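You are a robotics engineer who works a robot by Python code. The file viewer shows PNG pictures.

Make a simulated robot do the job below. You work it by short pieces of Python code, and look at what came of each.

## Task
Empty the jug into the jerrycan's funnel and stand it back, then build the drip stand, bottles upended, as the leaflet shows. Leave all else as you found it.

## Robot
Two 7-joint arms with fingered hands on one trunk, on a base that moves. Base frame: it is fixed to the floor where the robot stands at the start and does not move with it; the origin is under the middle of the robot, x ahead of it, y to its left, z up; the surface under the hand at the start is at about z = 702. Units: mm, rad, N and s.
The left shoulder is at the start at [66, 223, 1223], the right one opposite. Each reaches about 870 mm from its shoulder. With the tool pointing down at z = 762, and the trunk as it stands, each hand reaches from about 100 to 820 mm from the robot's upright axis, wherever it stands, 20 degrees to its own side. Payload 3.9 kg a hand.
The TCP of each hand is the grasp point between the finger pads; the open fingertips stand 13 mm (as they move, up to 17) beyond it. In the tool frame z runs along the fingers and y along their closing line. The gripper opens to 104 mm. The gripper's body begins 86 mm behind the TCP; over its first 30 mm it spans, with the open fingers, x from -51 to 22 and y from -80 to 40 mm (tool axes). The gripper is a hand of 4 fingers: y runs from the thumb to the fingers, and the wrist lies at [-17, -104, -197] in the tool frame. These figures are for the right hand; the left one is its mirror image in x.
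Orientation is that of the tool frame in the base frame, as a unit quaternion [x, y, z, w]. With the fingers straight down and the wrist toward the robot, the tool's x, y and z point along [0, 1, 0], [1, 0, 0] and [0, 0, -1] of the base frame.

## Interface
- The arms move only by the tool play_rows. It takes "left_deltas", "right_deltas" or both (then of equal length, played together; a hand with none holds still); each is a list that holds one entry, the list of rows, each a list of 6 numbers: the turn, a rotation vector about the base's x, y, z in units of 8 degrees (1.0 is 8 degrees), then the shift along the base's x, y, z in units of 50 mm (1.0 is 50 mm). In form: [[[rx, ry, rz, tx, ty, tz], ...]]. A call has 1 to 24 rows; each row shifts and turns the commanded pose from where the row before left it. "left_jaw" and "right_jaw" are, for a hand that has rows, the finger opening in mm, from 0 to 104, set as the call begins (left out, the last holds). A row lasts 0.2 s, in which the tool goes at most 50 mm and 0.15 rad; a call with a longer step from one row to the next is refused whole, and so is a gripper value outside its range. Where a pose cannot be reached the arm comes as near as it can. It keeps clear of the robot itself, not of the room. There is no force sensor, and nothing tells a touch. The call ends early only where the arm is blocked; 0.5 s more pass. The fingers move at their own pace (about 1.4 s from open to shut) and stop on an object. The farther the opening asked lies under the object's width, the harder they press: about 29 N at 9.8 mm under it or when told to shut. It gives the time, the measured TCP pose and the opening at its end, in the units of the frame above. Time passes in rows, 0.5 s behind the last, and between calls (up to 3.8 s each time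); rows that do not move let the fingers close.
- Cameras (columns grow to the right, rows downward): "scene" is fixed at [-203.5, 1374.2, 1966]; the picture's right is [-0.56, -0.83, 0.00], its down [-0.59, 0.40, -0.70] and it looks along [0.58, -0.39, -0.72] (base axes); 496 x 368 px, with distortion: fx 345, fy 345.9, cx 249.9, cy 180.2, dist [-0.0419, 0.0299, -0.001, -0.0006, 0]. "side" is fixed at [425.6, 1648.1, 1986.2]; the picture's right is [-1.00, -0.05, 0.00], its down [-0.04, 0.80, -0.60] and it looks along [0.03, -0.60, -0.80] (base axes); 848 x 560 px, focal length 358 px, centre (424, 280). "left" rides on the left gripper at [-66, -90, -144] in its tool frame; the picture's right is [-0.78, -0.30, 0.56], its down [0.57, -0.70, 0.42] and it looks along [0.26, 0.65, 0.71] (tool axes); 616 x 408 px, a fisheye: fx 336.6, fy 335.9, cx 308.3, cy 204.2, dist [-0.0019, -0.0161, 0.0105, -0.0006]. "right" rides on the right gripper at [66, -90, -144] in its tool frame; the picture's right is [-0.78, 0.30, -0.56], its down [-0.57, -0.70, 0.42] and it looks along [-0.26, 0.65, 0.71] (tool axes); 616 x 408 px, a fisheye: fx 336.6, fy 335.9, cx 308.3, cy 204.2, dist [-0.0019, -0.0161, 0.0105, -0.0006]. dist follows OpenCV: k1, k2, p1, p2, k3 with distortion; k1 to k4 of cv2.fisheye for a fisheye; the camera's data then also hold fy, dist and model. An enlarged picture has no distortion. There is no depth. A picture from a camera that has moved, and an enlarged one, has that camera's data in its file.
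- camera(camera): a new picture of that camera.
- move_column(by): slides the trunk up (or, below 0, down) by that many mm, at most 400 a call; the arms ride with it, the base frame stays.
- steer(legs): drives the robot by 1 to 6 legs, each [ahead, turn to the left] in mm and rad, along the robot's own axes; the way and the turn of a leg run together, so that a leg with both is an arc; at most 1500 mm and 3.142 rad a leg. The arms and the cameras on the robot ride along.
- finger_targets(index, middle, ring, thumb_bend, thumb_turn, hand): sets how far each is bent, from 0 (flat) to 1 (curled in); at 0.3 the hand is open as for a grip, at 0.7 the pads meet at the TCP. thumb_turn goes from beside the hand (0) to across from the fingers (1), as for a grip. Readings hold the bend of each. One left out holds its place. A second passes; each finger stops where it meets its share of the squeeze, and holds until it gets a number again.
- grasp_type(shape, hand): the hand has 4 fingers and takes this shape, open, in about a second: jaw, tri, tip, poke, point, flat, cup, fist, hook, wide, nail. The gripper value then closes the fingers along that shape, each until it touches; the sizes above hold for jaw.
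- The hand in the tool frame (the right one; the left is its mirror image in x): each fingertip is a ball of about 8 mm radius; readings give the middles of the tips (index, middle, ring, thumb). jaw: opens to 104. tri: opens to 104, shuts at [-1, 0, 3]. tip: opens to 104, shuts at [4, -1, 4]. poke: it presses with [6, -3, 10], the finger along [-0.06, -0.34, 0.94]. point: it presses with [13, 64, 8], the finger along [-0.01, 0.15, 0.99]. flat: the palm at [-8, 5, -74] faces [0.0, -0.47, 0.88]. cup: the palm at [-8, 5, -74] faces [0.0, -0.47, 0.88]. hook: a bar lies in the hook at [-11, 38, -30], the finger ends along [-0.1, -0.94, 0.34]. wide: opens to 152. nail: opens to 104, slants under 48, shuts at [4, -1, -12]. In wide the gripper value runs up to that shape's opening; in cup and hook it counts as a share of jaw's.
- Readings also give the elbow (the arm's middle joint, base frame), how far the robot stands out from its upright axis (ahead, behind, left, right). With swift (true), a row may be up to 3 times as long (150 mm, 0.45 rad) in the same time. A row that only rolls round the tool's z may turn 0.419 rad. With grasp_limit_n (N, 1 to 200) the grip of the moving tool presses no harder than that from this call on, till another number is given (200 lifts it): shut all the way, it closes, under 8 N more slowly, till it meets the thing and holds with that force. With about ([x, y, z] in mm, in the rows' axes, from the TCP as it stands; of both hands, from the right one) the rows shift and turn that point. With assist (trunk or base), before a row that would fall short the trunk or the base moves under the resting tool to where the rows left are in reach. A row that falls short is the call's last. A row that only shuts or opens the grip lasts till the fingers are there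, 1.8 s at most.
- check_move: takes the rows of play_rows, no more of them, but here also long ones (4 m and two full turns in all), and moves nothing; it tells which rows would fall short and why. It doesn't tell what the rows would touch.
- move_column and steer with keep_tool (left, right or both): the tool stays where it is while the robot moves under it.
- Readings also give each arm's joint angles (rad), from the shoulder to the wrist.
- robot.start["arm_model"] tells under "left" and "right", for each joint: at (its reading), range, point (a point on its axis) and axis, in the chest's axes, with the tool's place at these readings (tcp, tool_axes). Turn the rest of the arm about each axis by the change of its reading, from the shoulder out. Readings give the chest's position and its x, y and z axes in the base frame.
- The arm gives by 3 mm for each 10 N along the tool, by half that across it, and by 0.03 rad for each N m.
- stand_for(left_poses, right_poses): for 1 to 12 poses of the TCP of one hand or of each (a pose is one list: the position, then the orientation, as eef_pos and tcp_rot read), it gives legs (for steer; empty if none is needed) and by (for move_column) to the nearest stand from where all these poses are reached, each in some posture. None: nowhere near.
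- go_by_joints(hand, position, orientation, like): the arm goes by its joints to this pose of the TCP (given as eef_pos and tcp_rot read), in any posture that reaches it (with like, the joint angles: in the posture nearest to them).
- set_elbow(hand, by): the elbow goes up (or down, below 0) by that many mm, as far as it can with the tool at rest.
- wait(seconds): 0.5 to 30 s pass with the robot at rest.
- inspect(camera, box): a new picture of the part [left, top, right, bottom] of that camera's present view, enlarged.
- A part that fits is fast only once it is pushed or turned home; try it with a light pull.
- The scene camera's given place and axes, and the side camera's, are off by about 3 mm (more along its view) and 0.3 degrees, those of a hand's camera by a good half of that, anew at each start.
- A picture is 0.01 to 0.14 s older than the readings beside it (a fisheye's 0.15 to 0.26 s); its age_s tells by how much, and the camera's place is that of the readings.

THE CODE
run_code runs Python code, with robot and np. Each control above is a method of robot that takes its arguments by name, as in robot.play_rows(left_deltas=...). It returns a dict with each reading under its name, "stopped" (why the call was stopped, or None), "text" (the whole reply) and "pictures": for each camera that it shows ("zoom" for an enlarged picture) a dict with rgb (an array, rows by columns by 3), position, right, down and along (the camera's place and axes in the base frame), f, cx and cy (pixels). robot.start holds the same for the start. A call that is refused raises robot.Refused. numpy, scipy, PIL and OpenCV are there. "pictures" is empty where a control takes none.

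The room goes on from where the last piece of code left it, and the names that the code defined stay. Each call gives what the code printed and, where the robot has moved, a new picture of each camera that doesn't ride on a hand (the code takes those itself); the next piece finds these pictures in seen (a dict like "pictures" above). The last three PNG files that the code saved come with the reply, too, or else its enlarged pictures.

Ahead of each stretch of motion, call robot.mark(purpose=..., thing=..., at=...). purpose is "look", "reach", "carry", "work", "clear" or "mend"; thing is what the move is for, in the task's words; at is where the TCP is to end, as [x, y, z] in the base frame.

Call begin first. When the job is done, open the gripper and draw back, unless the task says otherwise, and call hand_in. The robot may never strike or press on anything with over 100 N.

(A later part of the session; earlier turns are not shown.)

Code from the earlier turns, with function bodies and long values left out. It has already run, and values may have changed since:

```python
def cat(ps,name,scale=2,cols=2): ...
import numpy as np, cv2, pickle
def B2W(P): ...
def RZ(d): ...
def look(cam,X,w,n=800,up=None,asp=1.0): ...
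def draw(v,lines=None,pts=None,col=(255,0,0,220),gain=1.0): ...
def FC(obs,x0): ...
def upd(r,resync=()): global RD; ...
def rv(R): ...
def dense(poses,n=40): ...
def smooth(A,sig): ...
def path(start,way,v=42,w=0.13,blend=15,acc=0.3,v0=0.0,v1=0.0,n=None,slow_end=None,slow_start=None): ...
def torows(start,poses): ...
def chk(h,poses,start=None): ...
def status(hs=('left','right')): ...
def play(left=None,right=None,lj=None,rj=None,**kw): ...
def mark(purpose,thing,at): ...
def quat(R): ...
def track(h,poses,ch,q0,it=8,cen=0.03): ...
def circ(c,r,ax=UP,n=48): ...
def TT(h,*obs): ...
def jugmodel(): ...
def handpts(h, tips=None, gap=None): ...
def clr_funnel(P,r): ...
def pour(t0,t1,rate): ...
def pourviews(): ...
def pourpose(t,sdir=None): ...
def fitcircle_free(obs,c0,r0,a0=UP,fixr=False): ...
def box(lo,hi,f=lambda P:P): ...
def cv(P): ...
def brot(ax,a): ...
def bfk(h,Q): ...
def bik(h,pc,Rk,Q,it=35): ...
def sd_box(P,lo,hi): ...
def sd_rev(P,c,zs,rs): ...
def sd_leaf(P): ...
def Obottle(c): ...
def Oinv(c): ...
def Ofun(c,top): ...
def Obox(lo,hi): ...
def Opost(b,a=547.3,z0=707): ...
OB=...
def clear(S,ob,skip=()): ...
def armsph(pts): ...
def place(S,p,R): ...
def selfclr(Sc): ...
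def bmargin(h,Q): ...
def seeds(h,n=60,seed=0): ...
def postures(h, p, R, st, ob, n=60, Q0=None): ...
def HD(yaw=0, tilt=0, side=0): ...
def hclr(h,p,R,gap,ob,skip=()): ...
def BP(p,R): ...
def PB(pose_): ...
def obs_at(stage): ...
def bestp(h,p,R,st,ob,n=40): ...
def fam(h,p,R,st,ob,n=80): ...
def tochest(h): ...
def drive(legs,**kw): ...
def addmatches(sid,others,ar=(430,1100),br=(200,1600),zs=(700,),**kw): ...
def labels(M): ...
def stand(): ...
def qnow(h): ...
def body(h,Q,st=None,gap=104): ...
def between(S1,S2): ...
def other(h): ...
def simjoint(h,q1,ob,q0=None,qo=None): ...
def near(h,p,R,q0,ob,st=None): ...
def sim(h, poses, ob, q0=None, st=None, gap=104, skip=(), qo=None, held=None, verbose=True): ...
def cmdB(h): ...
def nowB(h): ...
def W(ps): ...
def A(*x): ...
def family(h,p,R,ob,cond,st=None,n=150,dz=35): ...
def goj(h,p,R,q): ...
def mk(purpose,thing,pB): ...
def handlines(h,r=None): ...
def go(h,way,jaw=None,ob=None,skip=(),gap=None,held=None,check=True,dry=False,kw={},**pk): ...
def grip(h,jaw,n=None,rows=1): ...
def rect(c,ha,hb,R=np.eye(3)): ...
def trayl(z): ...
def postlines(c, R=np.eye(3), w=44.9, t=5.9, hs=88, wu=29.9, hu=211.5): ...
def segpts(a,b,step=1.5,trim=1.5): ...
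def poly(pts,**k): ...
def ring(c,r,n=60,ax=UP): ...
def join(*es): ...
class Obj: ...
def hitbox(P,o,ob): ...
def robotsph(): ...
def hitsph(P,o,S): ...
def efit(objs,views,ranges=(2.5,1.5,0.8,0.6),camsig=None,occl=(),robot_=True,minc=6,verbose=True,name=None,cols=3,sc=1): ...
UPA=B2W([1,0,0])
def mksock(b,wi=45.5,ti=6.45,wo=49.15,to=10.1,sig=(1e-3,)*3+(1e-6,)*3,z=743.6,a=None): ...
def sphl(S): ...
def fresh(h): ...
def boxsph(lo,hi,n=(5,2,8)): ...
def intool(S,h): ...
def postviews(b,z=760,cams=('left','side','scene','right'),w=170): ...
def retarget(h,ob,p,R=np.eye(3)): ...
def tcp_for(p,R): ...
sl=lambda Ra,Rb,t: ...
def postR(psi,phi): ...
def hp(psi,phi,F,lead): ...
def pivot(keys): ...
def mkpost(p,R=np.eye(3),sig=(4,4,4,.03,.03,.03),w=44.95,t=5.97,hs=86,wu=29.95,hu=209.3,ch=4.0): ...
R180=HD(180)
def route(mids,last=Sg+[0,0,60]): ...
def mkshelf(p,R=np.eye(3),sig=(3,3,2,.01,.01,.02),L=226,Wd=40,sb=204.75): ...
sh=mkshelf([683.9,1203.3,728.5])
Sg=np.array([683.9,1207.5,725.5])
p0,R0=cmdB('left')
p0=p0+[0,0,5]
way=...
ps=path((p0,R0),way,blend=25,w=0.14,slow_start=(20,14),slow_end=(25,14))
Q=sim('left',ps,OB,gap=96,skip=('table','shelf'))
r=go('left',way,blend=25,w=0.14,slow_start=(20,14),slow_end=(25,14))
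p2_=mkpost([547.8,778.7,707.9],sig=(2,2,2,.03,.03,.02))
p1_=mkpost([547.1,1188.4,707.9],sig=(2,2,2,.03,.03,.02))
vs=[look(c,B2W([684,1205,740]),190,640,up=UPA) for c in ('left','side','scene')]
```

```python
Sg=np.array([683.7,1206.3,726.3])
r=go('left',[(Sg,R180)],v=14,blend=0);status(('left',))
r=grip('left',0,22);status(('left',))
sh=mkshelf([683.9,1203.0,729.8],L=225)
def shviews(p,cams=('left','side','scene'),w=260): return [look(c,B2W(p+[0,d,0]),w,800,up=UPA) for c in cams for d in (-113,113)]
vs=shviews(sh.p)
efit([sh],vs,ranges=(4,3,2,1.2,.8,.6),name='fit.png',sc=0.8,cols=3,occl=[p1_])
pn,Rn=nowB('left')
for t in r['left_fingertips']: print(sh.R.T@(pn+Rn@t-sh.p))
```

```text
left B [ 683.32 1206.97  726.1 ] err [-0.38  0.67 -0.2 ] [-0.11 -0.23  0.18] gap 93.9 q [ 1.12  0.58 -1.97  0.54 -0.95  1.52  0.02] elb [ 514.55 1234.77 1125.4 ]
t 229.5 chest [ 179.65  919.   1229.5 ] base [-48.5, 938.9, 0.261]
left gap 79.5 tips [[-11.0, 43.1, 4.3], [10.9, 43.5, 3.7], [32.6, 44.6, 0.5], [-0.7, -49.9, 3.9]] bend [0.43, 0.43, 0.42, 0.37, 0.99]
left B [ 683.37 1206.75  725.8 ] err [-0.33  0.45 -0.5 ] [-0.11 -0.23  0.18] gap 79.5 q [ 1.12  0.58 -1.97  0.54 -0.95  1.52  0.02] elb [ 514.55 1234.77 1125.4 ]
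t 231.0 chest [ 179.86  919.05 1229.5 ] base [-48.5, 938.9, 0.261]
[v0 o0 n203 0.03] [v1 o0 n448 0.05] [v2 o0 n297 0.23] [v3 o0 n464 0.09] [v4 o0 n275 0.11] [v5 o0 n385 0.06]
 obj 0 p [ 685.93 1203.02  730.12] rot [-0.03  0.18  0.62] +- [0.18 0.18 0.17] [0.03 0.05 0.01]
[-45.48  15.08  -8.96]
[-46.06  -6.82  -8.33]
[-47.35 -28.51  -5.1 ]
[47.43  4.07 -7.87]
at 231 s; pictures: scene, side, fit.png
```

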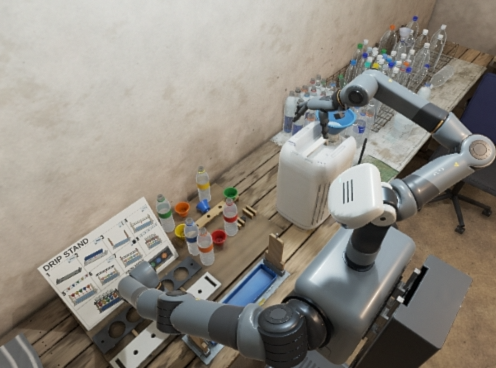

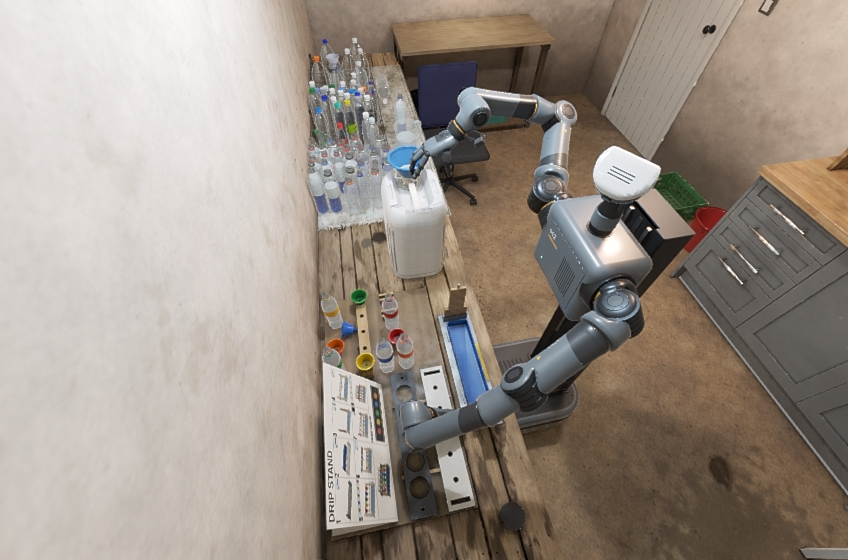

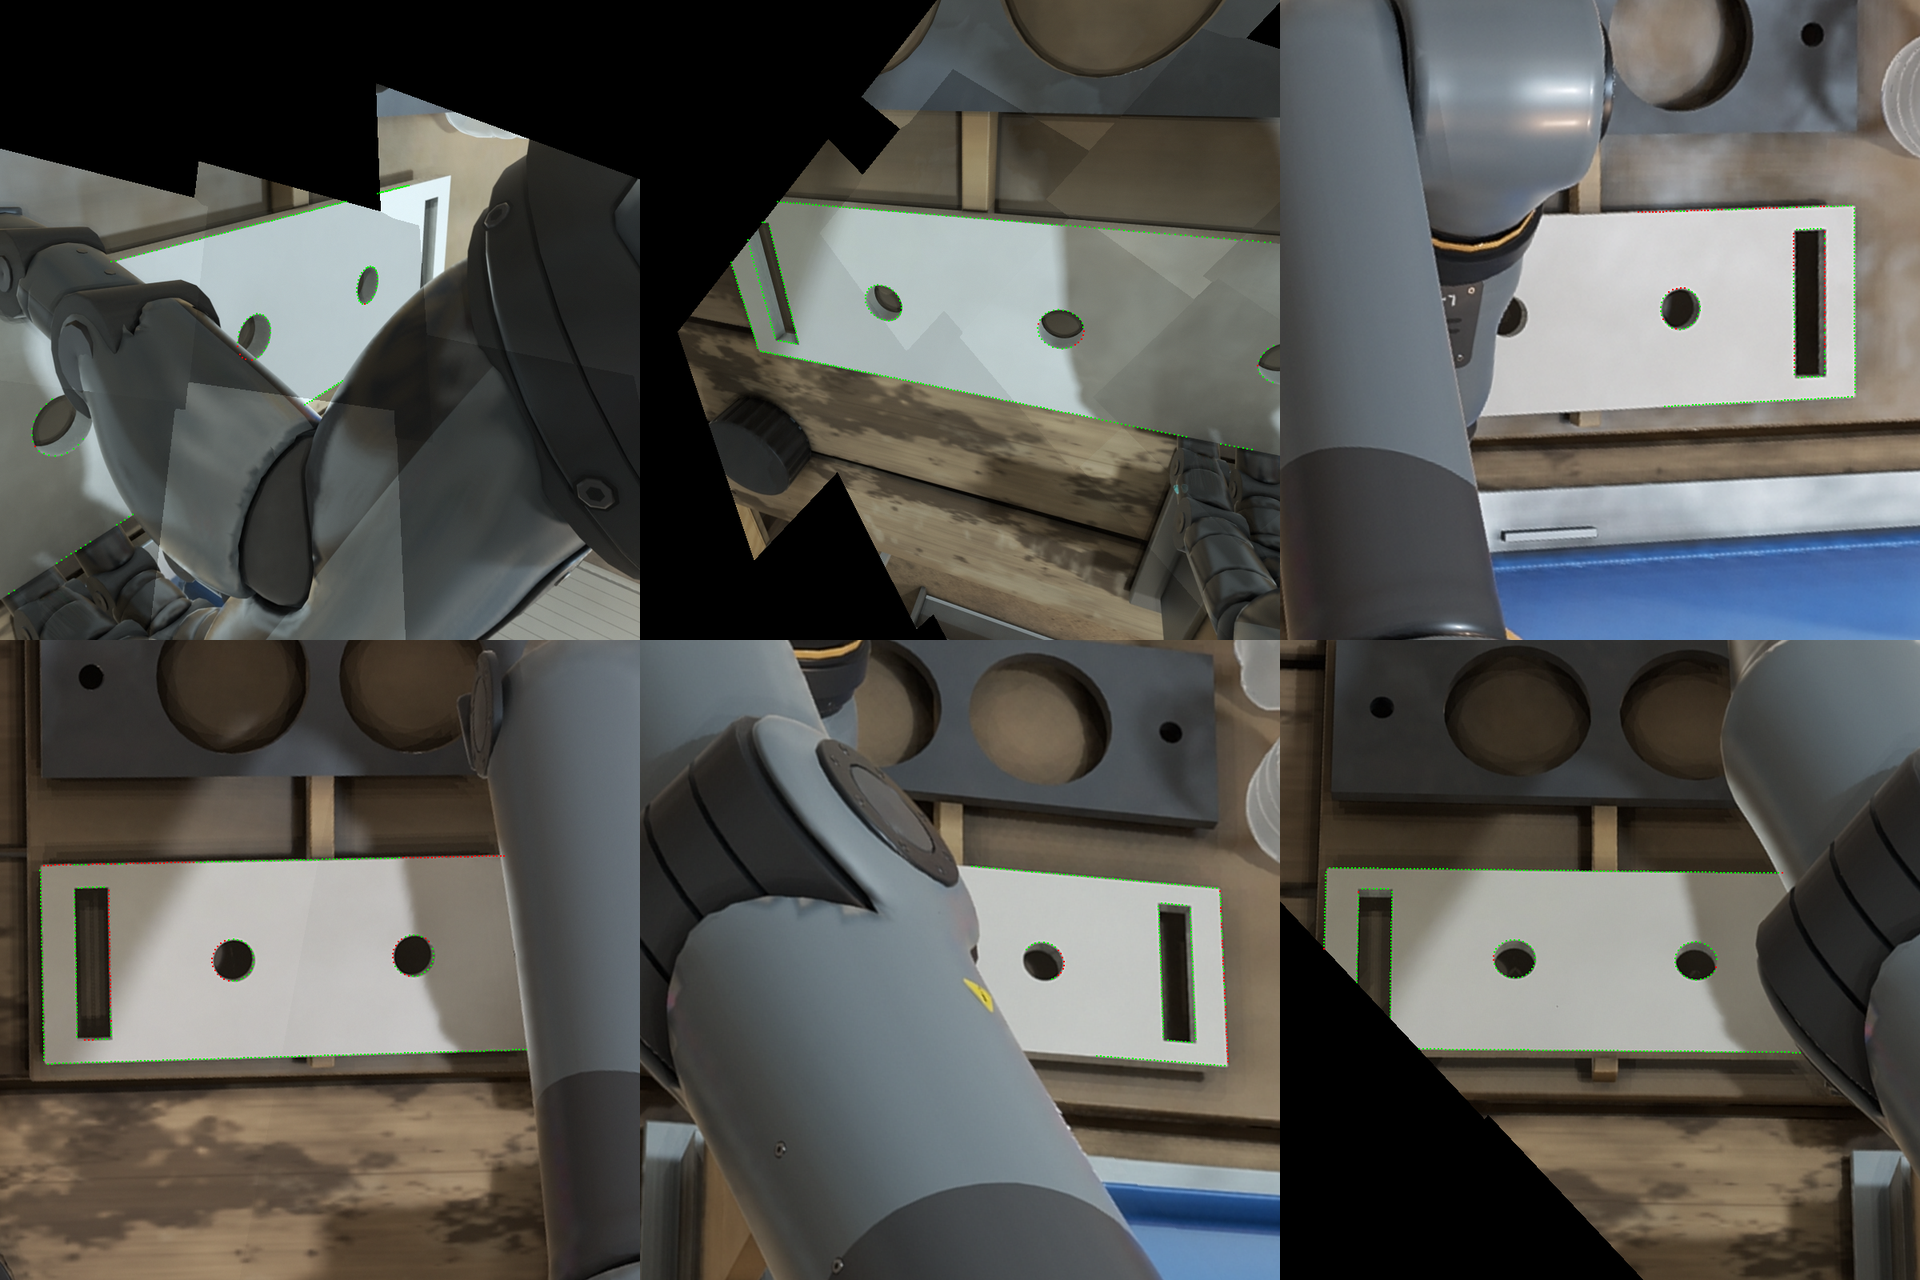

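```python
pc,Rc0=cmdB('left');shp0=sh.p.copy();shR0=sh.R.copy()
tg=retarget('left',sh,[547.5,983.5,800],RZ(0.1))
mk('carry','white shelf',tg[0])
r=go('left',[(pc+[0,0,30],Rc0)],v=12,blend=0);status(('left',));print(r['left_fingertips'])
sh=mkshelf(shp0+[0,0,30],shR0,L=225,sig=(3,3,3,.03,.03,.03))
vs=shviews(sh.p)
efit([sh],vs,ranges=(5,4,3,2,1.2,.8,.6),name='fit.png',sc=0.8,cols=3,occl=[p1_])
pn,Rn=nowB('left')
for t in r['left_fingertips']: print(sh.R.T@(pn+Rn@t-sh.p))
```

```text
left B [ 684.9  1205.85  755.3 ] err [ 1.2  -0.45 -1.  ] [-0.18 -0.14  0.11] gap 78.9 q [ 1.18  0.67 -1.96  0.71 -0.97  1.52  0.09] elb [ 517.68 1252.34 1154.7 ]
t 232.6 chest [ 180.08  919.09 1229.5 ] base [-48.5, 938.9, 0.261]
[[-10.7, 42.4, 4.1], [10.9, 43.5, 3.7], [33.0, 44.0, -0.1], [-0.2, -48.2, 4.2]]
[v0 o0 n189 0.03] [v1 o0 n446 0.05] [v2 o0 n301 0.09] [v3 o0 n455 0.09] [v4 o0 n308 0.08] [v5 o0 n351 0.06]
 obj 0 p [ 684.78 1202.33  759.36] rot [-0.29 -0.02  0.61] +- [0.18 0.18 0.17] [0.03 0.05 0.01]
[-42.14  14.62  -8.21]
[-43.43  -6.97  -7.85]
[-44.13 -29.07  -4.1 ]
[48.37  3.33 -8.15]
at 233 s; pictures: scene, side, fit.png
```

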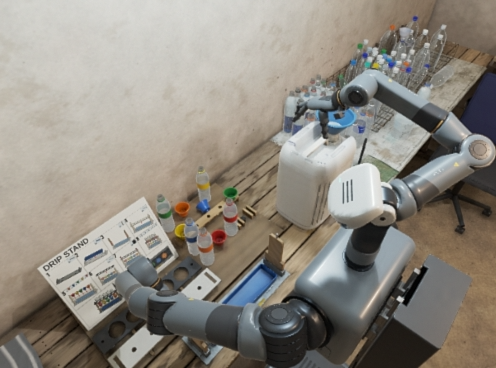

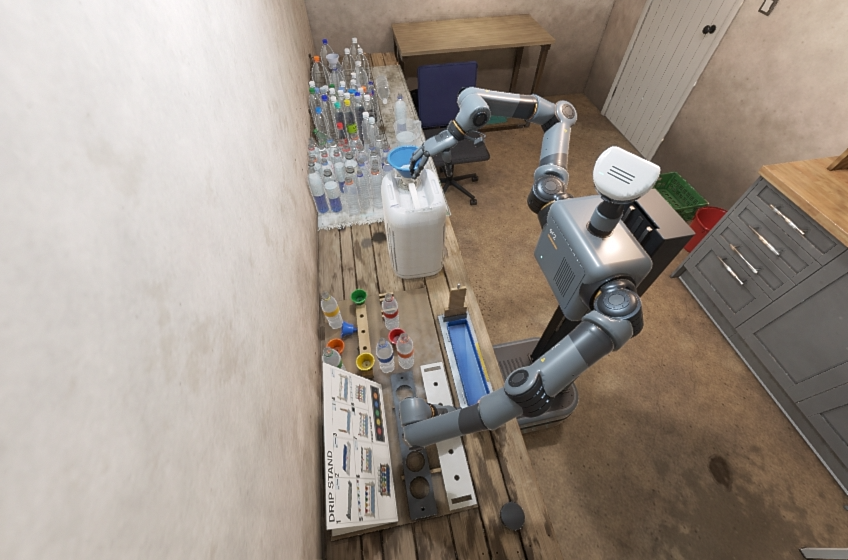

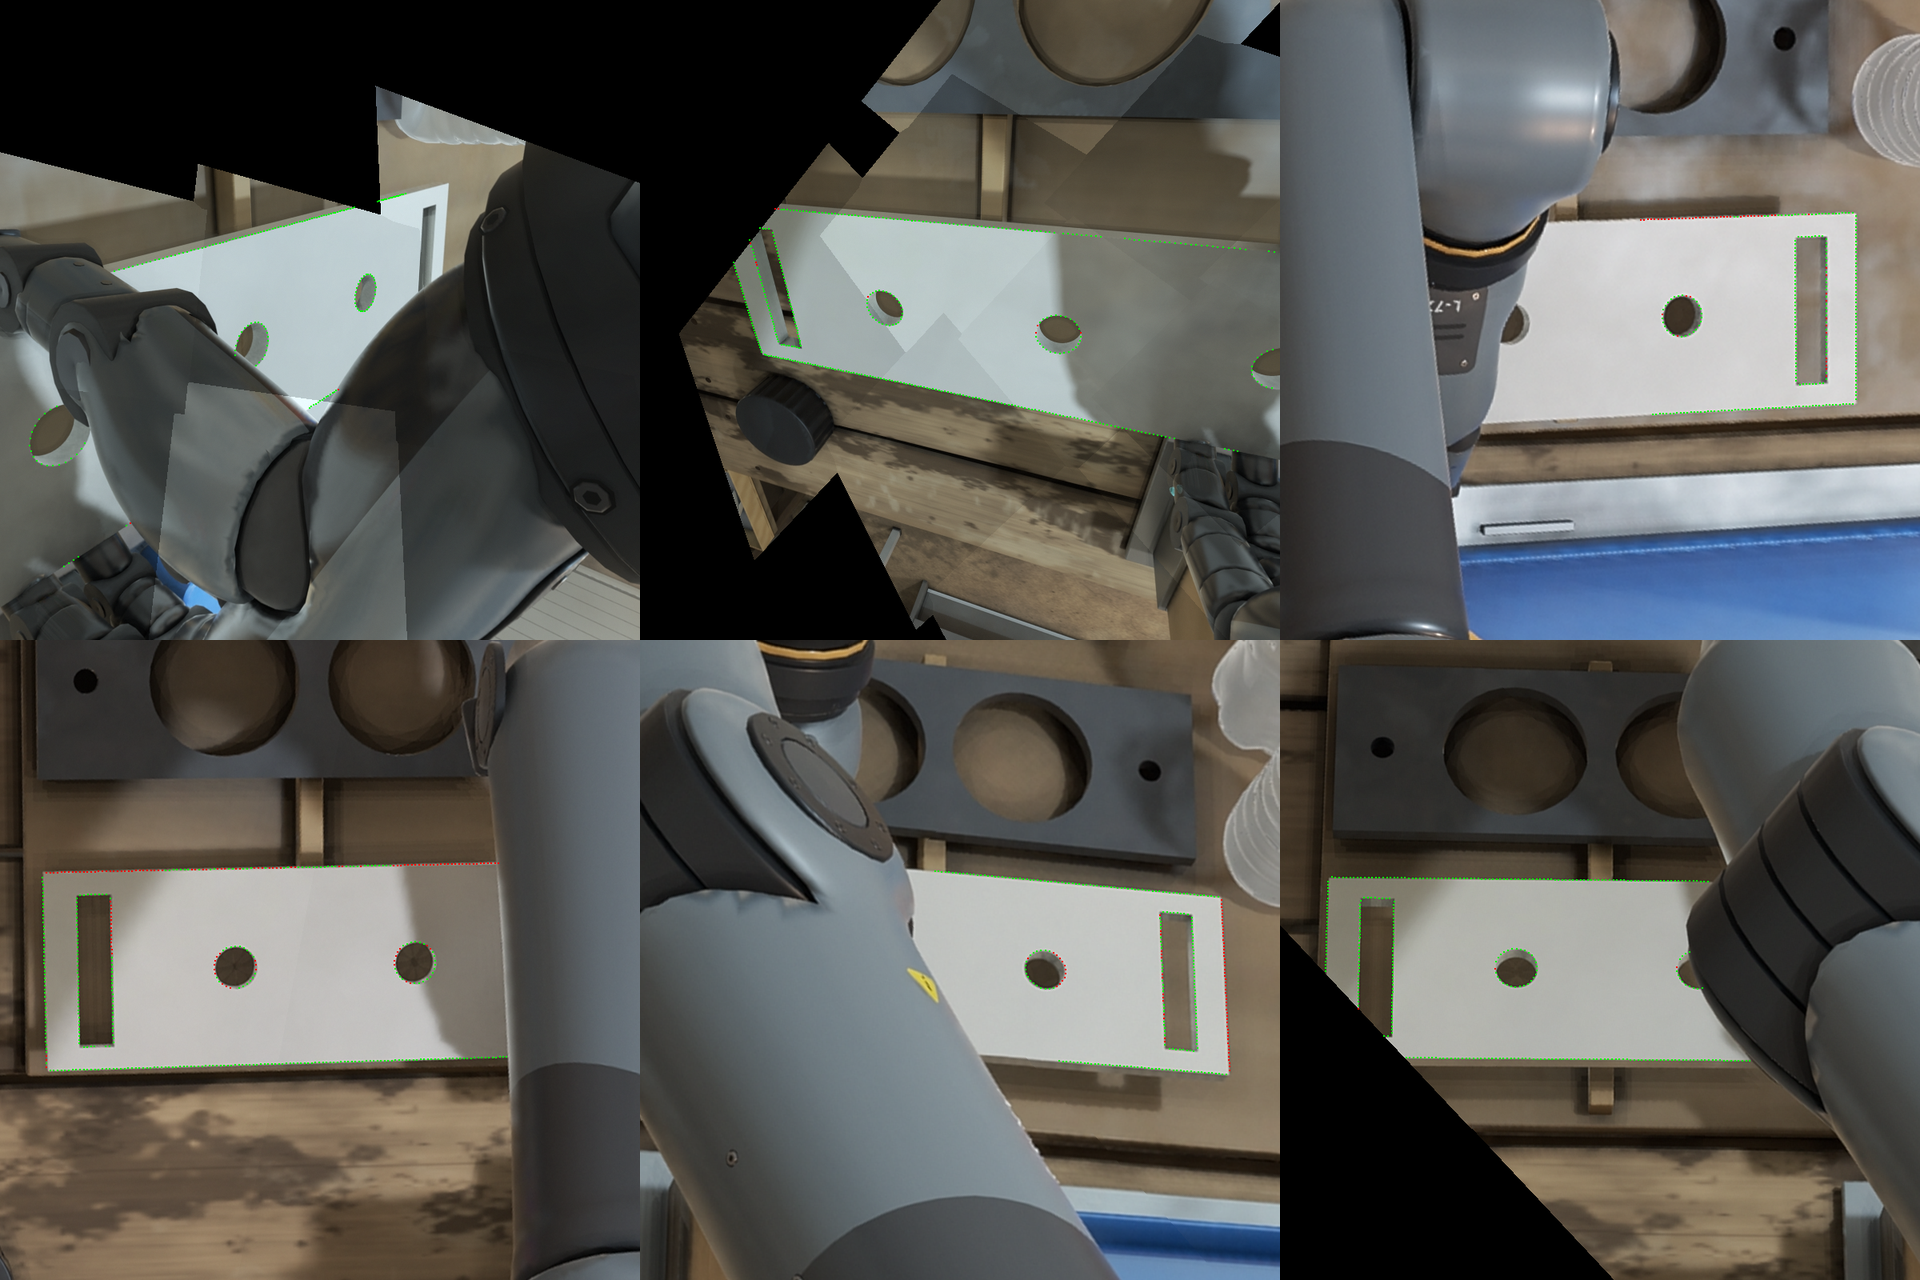

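```python
pc,Rc0=cmdB('left')
T_=lambda p: retarget('left',sh,p,RZ(0.1))
held=np.array([np.r_[Rc0.T@(sh.p+sh.R@[x,y,-3]-pc),4] for x in np.linspace(-36,36,7) for y in np.linspace(-221,221,45)])
way=[T_([686,1190,830]),T_([682,1130,950]),T_([640,1060,982]),T_([560,990,978]),T_([547.6,983.6,958])]
OB.pop('shelf',None)
r=go('left',way,ob=OB,gap=80,held=held,v=26,blend=25,acc=0.2,slow_end=(12,8),dry=True)
```

```text
left n=22 err 0.0 margin 0.33(q6@10) arm 103 post1@0 hand 20 post1@0 other 322 self 178 held 3 post1@21 qend [ 1.59  0.84 -1.81  1.71 -0.88  1.43  0.9 ]
22 every row is in reach
left fingertips at the last pose, as now bent (base frame): [[249.0, 1091.0, 950.0], [254.0, 1070.0, 950.0], [259.0, 1048.0, 953.0], [339.0, 1102.0, 950.0]]
at 233 s; pictures: scene, side
```

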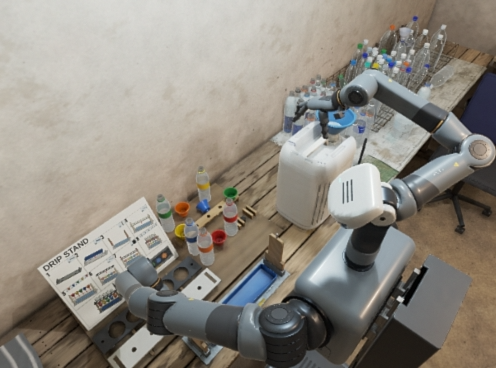

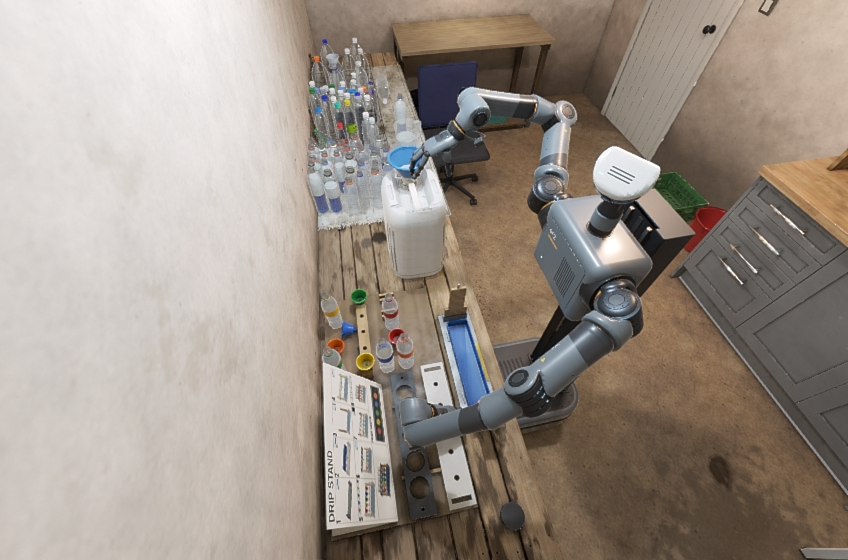

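```python
way[1]=T_([678,1135,950]);way[-1]=T_([547.6,983.6,960])
r=go('left',way,v=26,blend=25,acc=0.2,slow_end=(12,8));status(('left',));print(r['left_fingertips'])
sh=mkshelf([547.6,983.6,960],RZ(0.1),L=225,sig=(3,3,3,.03,.03,.03))
def endviews(z,w=170): return [look(c,B2W([547.5,b,z]),w,800,up=UPA) for c,b in (('left',1160),('side',1170),('scene',1170),('right',800),('side',800),('scene',800))]
vs=endviews(945,200)
efit([sh],vs,ranges=(5,4,3,2,1.2,.8,.6),name='fit.png',sc=0.8,cols=3)
pn,Rn=nowB('left')
for t in r['left_fingertips']: print(sh.R.T@(pn+Rn@t-sh.p))
```

```text
left B [547.32 988.41 956.7 ] err [ 0.77  0.81 -0.26] [-0.02  0.19  0.05] gap 78.6 q [ 1.63  0.84 -1.85  1.71 -0.85  1.42  0.89] elb [ 525.67 1258.8  1291.1 ]
t 237.2 chest [ 180.86  920.55 1226.1 ] base [-48.5, 938.9, 0.261]
[[-10.7, 42.4, 4.1], [10.9, 43.5, 3.7], [33.0, 44.0, -0.1], [-0.2, -48.2, 4.2]]
[v0 o0 n331 0.02] [v1 o0 n315 0.06] [v2 o0 n11 0.24] [v3 o0 n222 0.06] [v4 o0 n217 0.07] [v5 o0 n374 0.04]
 obj 0 p [547.98 983.72 960.29] rot [0.05 0.02 0.06] +- [0.17 0.18 0.25] [0.03 0.05 0.01]
[-42.97  15.79  -7.51]
[-44.27  -5.8   -7.19]
[-44.96 -27.91  -3.47]
[47.53  4.46 -7.96]
at 237 s; pictures: scene, side, fit.png
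```

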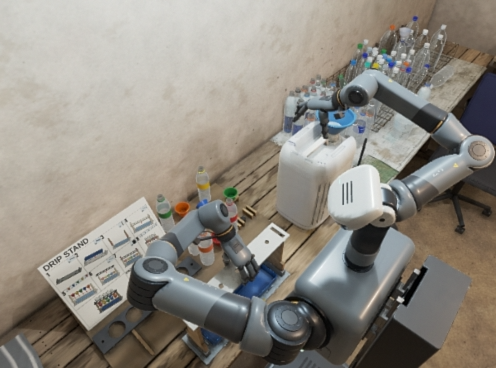

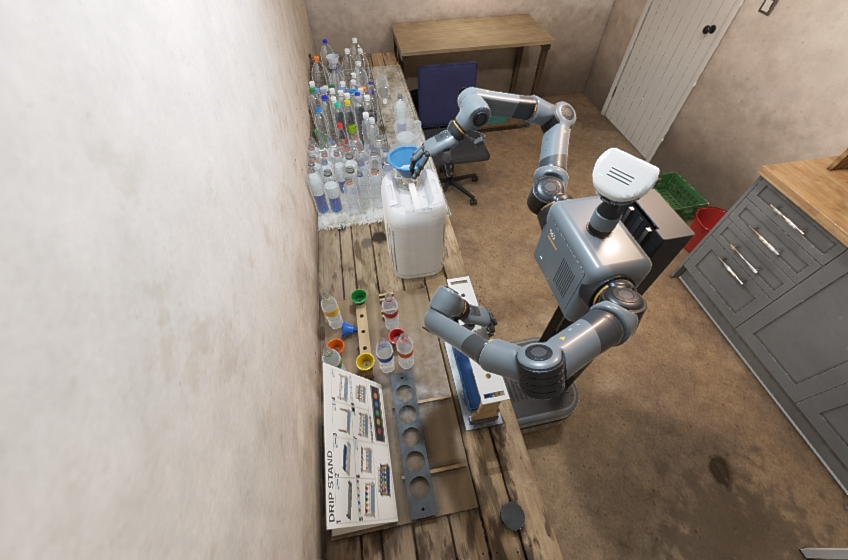

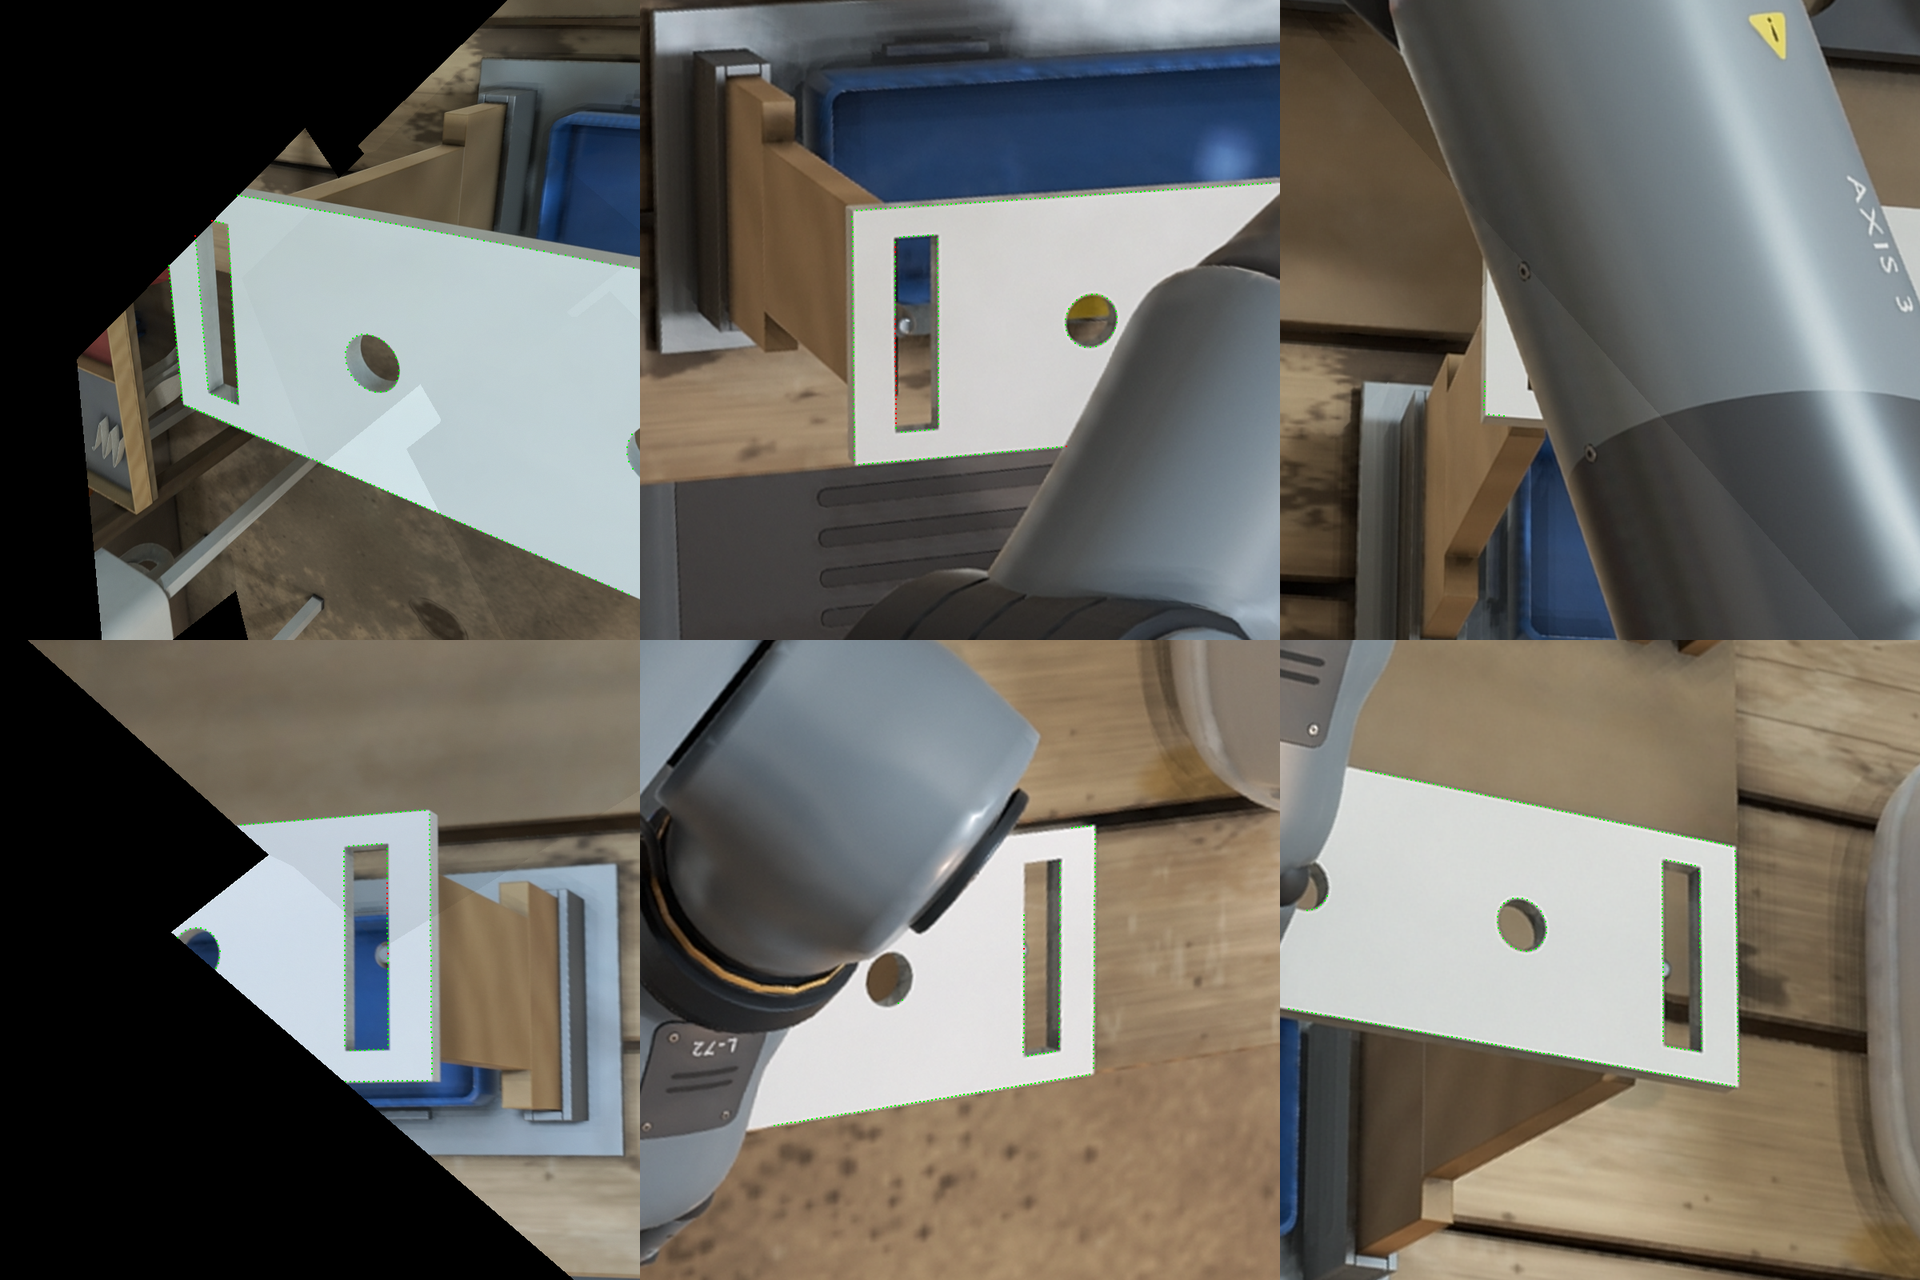

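```python
p,R=retarget('left',sh,[547.7,983.65,960],RZ(0.13))
mk('work','white shelf down over the posts',p-[0,0,160])
ps=[(p-[0,0,d],R) for d in (2,6,11,17,23,28,32,35,38,41,44,48,52,55)]
r=play(left=W(ps));status(('left',));print(r['left_fingertips'])
sh=mkshelf([547.7,983.65,905],RZ(0.1),L=225,sig=(3,3,3,.03,.03,.03))
vs=endviews(905,200)
efit([sh],vs,ranges=(4,3,2,1.2,.8,.6),name='fit.png',sc=0.8,cols=3,occl=[p1_,p2_])
```

```text
left B [547.47 988.16 900.2 ] err [ 1.2   0.64 -1.46] [ 0.1   0.11 -0.02] gap 78.4 q [ 1.54  0.77 -1.89  1.64 -0.9   1.35  0.86] elb [ 536.14 1247.85 1260.  ]
t 240.3 chest [ 180.83  920.45 1226.1 ] base [-48.5, 938.9, 0.261]
[[-11.7, 41.9, 4.3], [11.0, 41.7, 3.8], [33.0, 44.0, -0.1], [0.4, -49.1, 4.2]]
[v0 o0 n236 0.01] [v1 o0 n276 0.05] [v2 o0 n79 0.08] [v3 o0 n217 0.08] [v4 o0 n203 0.06] [v5 o0 n320 0.06]
 obj 0 p [548.3  983.98 904.08] rot [ 0.02 -0.46  0.17] +- [0.17 0.17 0.22] [0.02 0.06 0.01]
at 240 s; pictures: scene, side, fit.png
```

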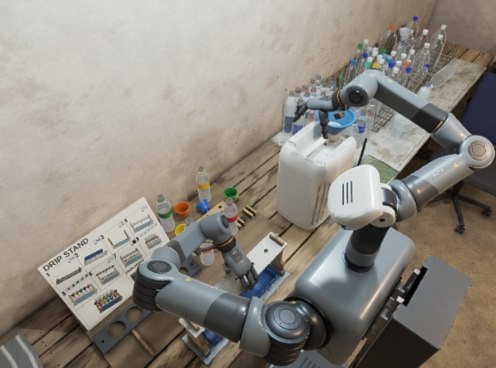

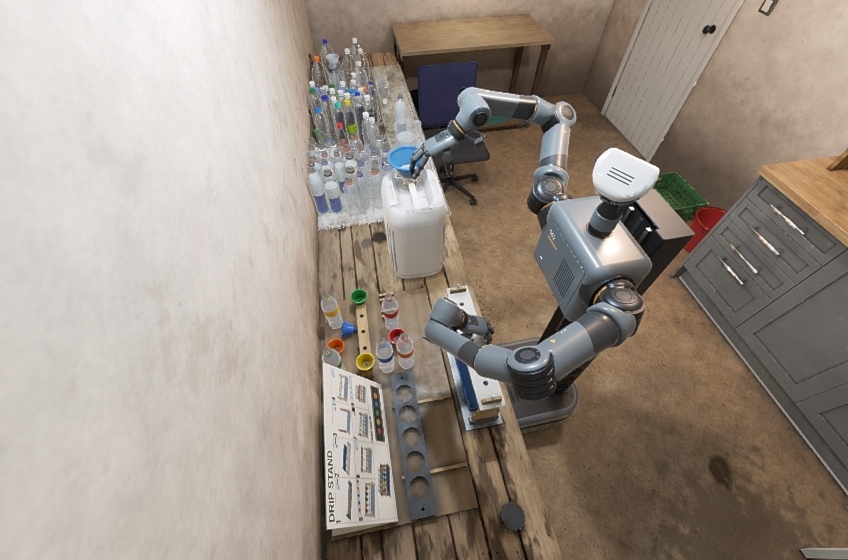

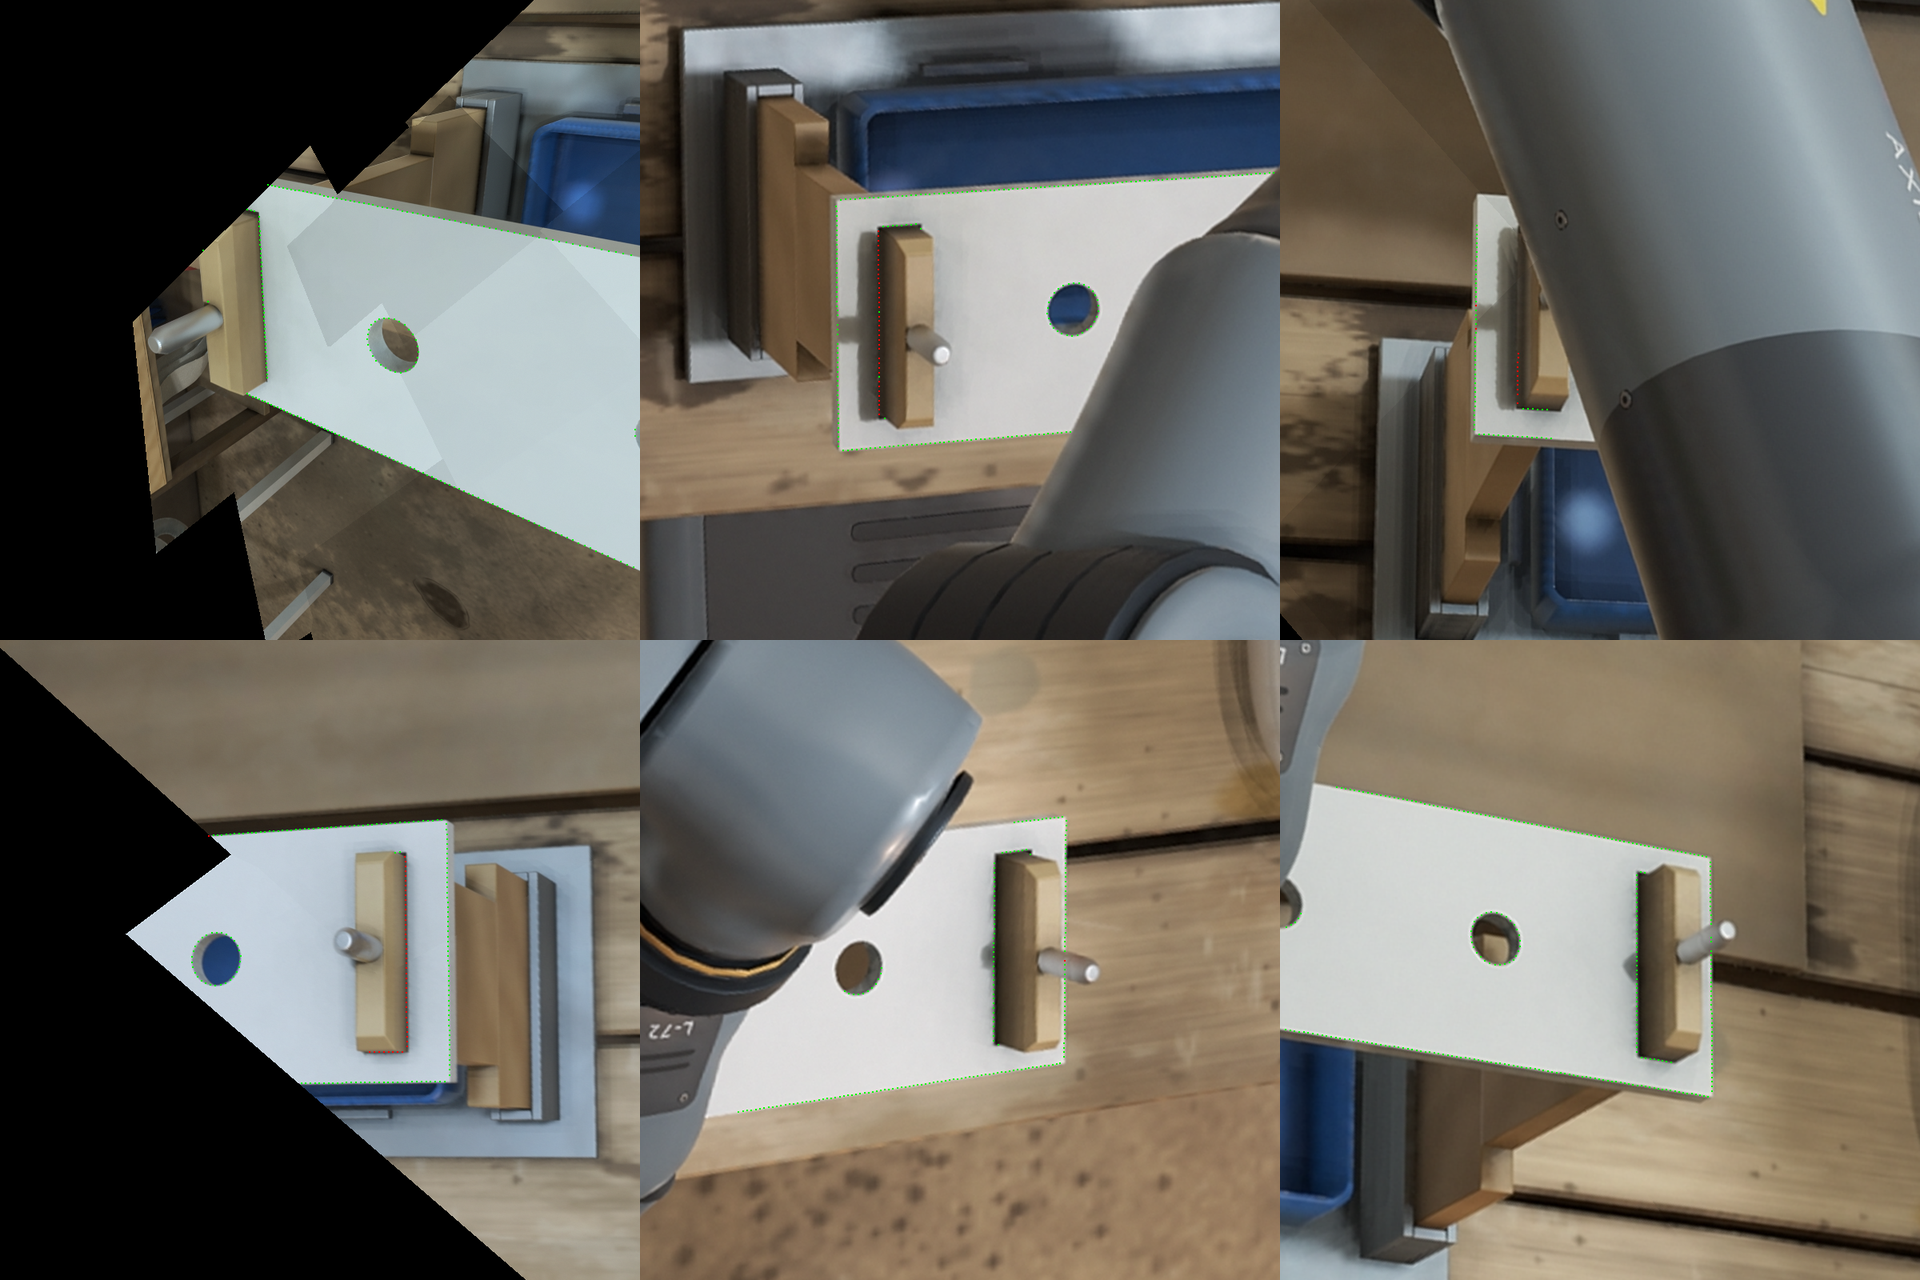

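```python
p,R=cmdB('left')
r=go('left',[(p+[-0.6,-0.3,-105],R)],ob=OB,gap=80,v=12,blend=0,slow_end=(8,3));status(('left',));print(r['left_fingertips'])
sh=mkshelf([547.7,983.65,800.5],RZ(0.1),L=225,sig=(3,3,3,.03,.03,.03))
vs=endviews(800,200)
efit([sh],vs,ranges=(4,3,2,1.2,.8,.6),name='fit.png',sc=0.8,cols=3,occl=[p1_,p2_])
```

```text
left n=14 err 0.0 margin 0.61(q3@13) arm 88 b_orange@13 hand 41 tray@13 other 323 self 199 qend [ 1.37  0.61 -1.96  1.43 -0.97  1.24  0.77]
left B [545.09 986.9  796.4 ] err [-0.57 -0.33 -0.26] [-0.04  0.29 -0.02] gap 76.9 q [ 1.38  0.61 -1.97  1.42 -0.96  1.24  0.76] elb [ 542.48 1223.61 1196.9 ]
t 243.4 chest [ 179.13  919.84 1228.6 ] base [-48.5, 938.9, 0.261]
[[-11.3, 40.4, 4.3], [11.0, 41.7, 3.8], [33.0, 41.8, -0.7], [-0.4, -49.6, 3.3]]
[v0 o0 n230 0.01] [v1 o0 n239 0.08] [v2 o0 n128 0.11] [v3 o0 n242 0.08] [v4 o0 n142 0.06] [v5 o0 n269 0.03]
 obj 0 p [548.04 983.92 801.59] rot [ 0.01 -0.23  0.12] +- [0.19 0.19 0.24] [0.03 0.07 0.01]
at 243 s; pictures: scene, side, fit.png
```

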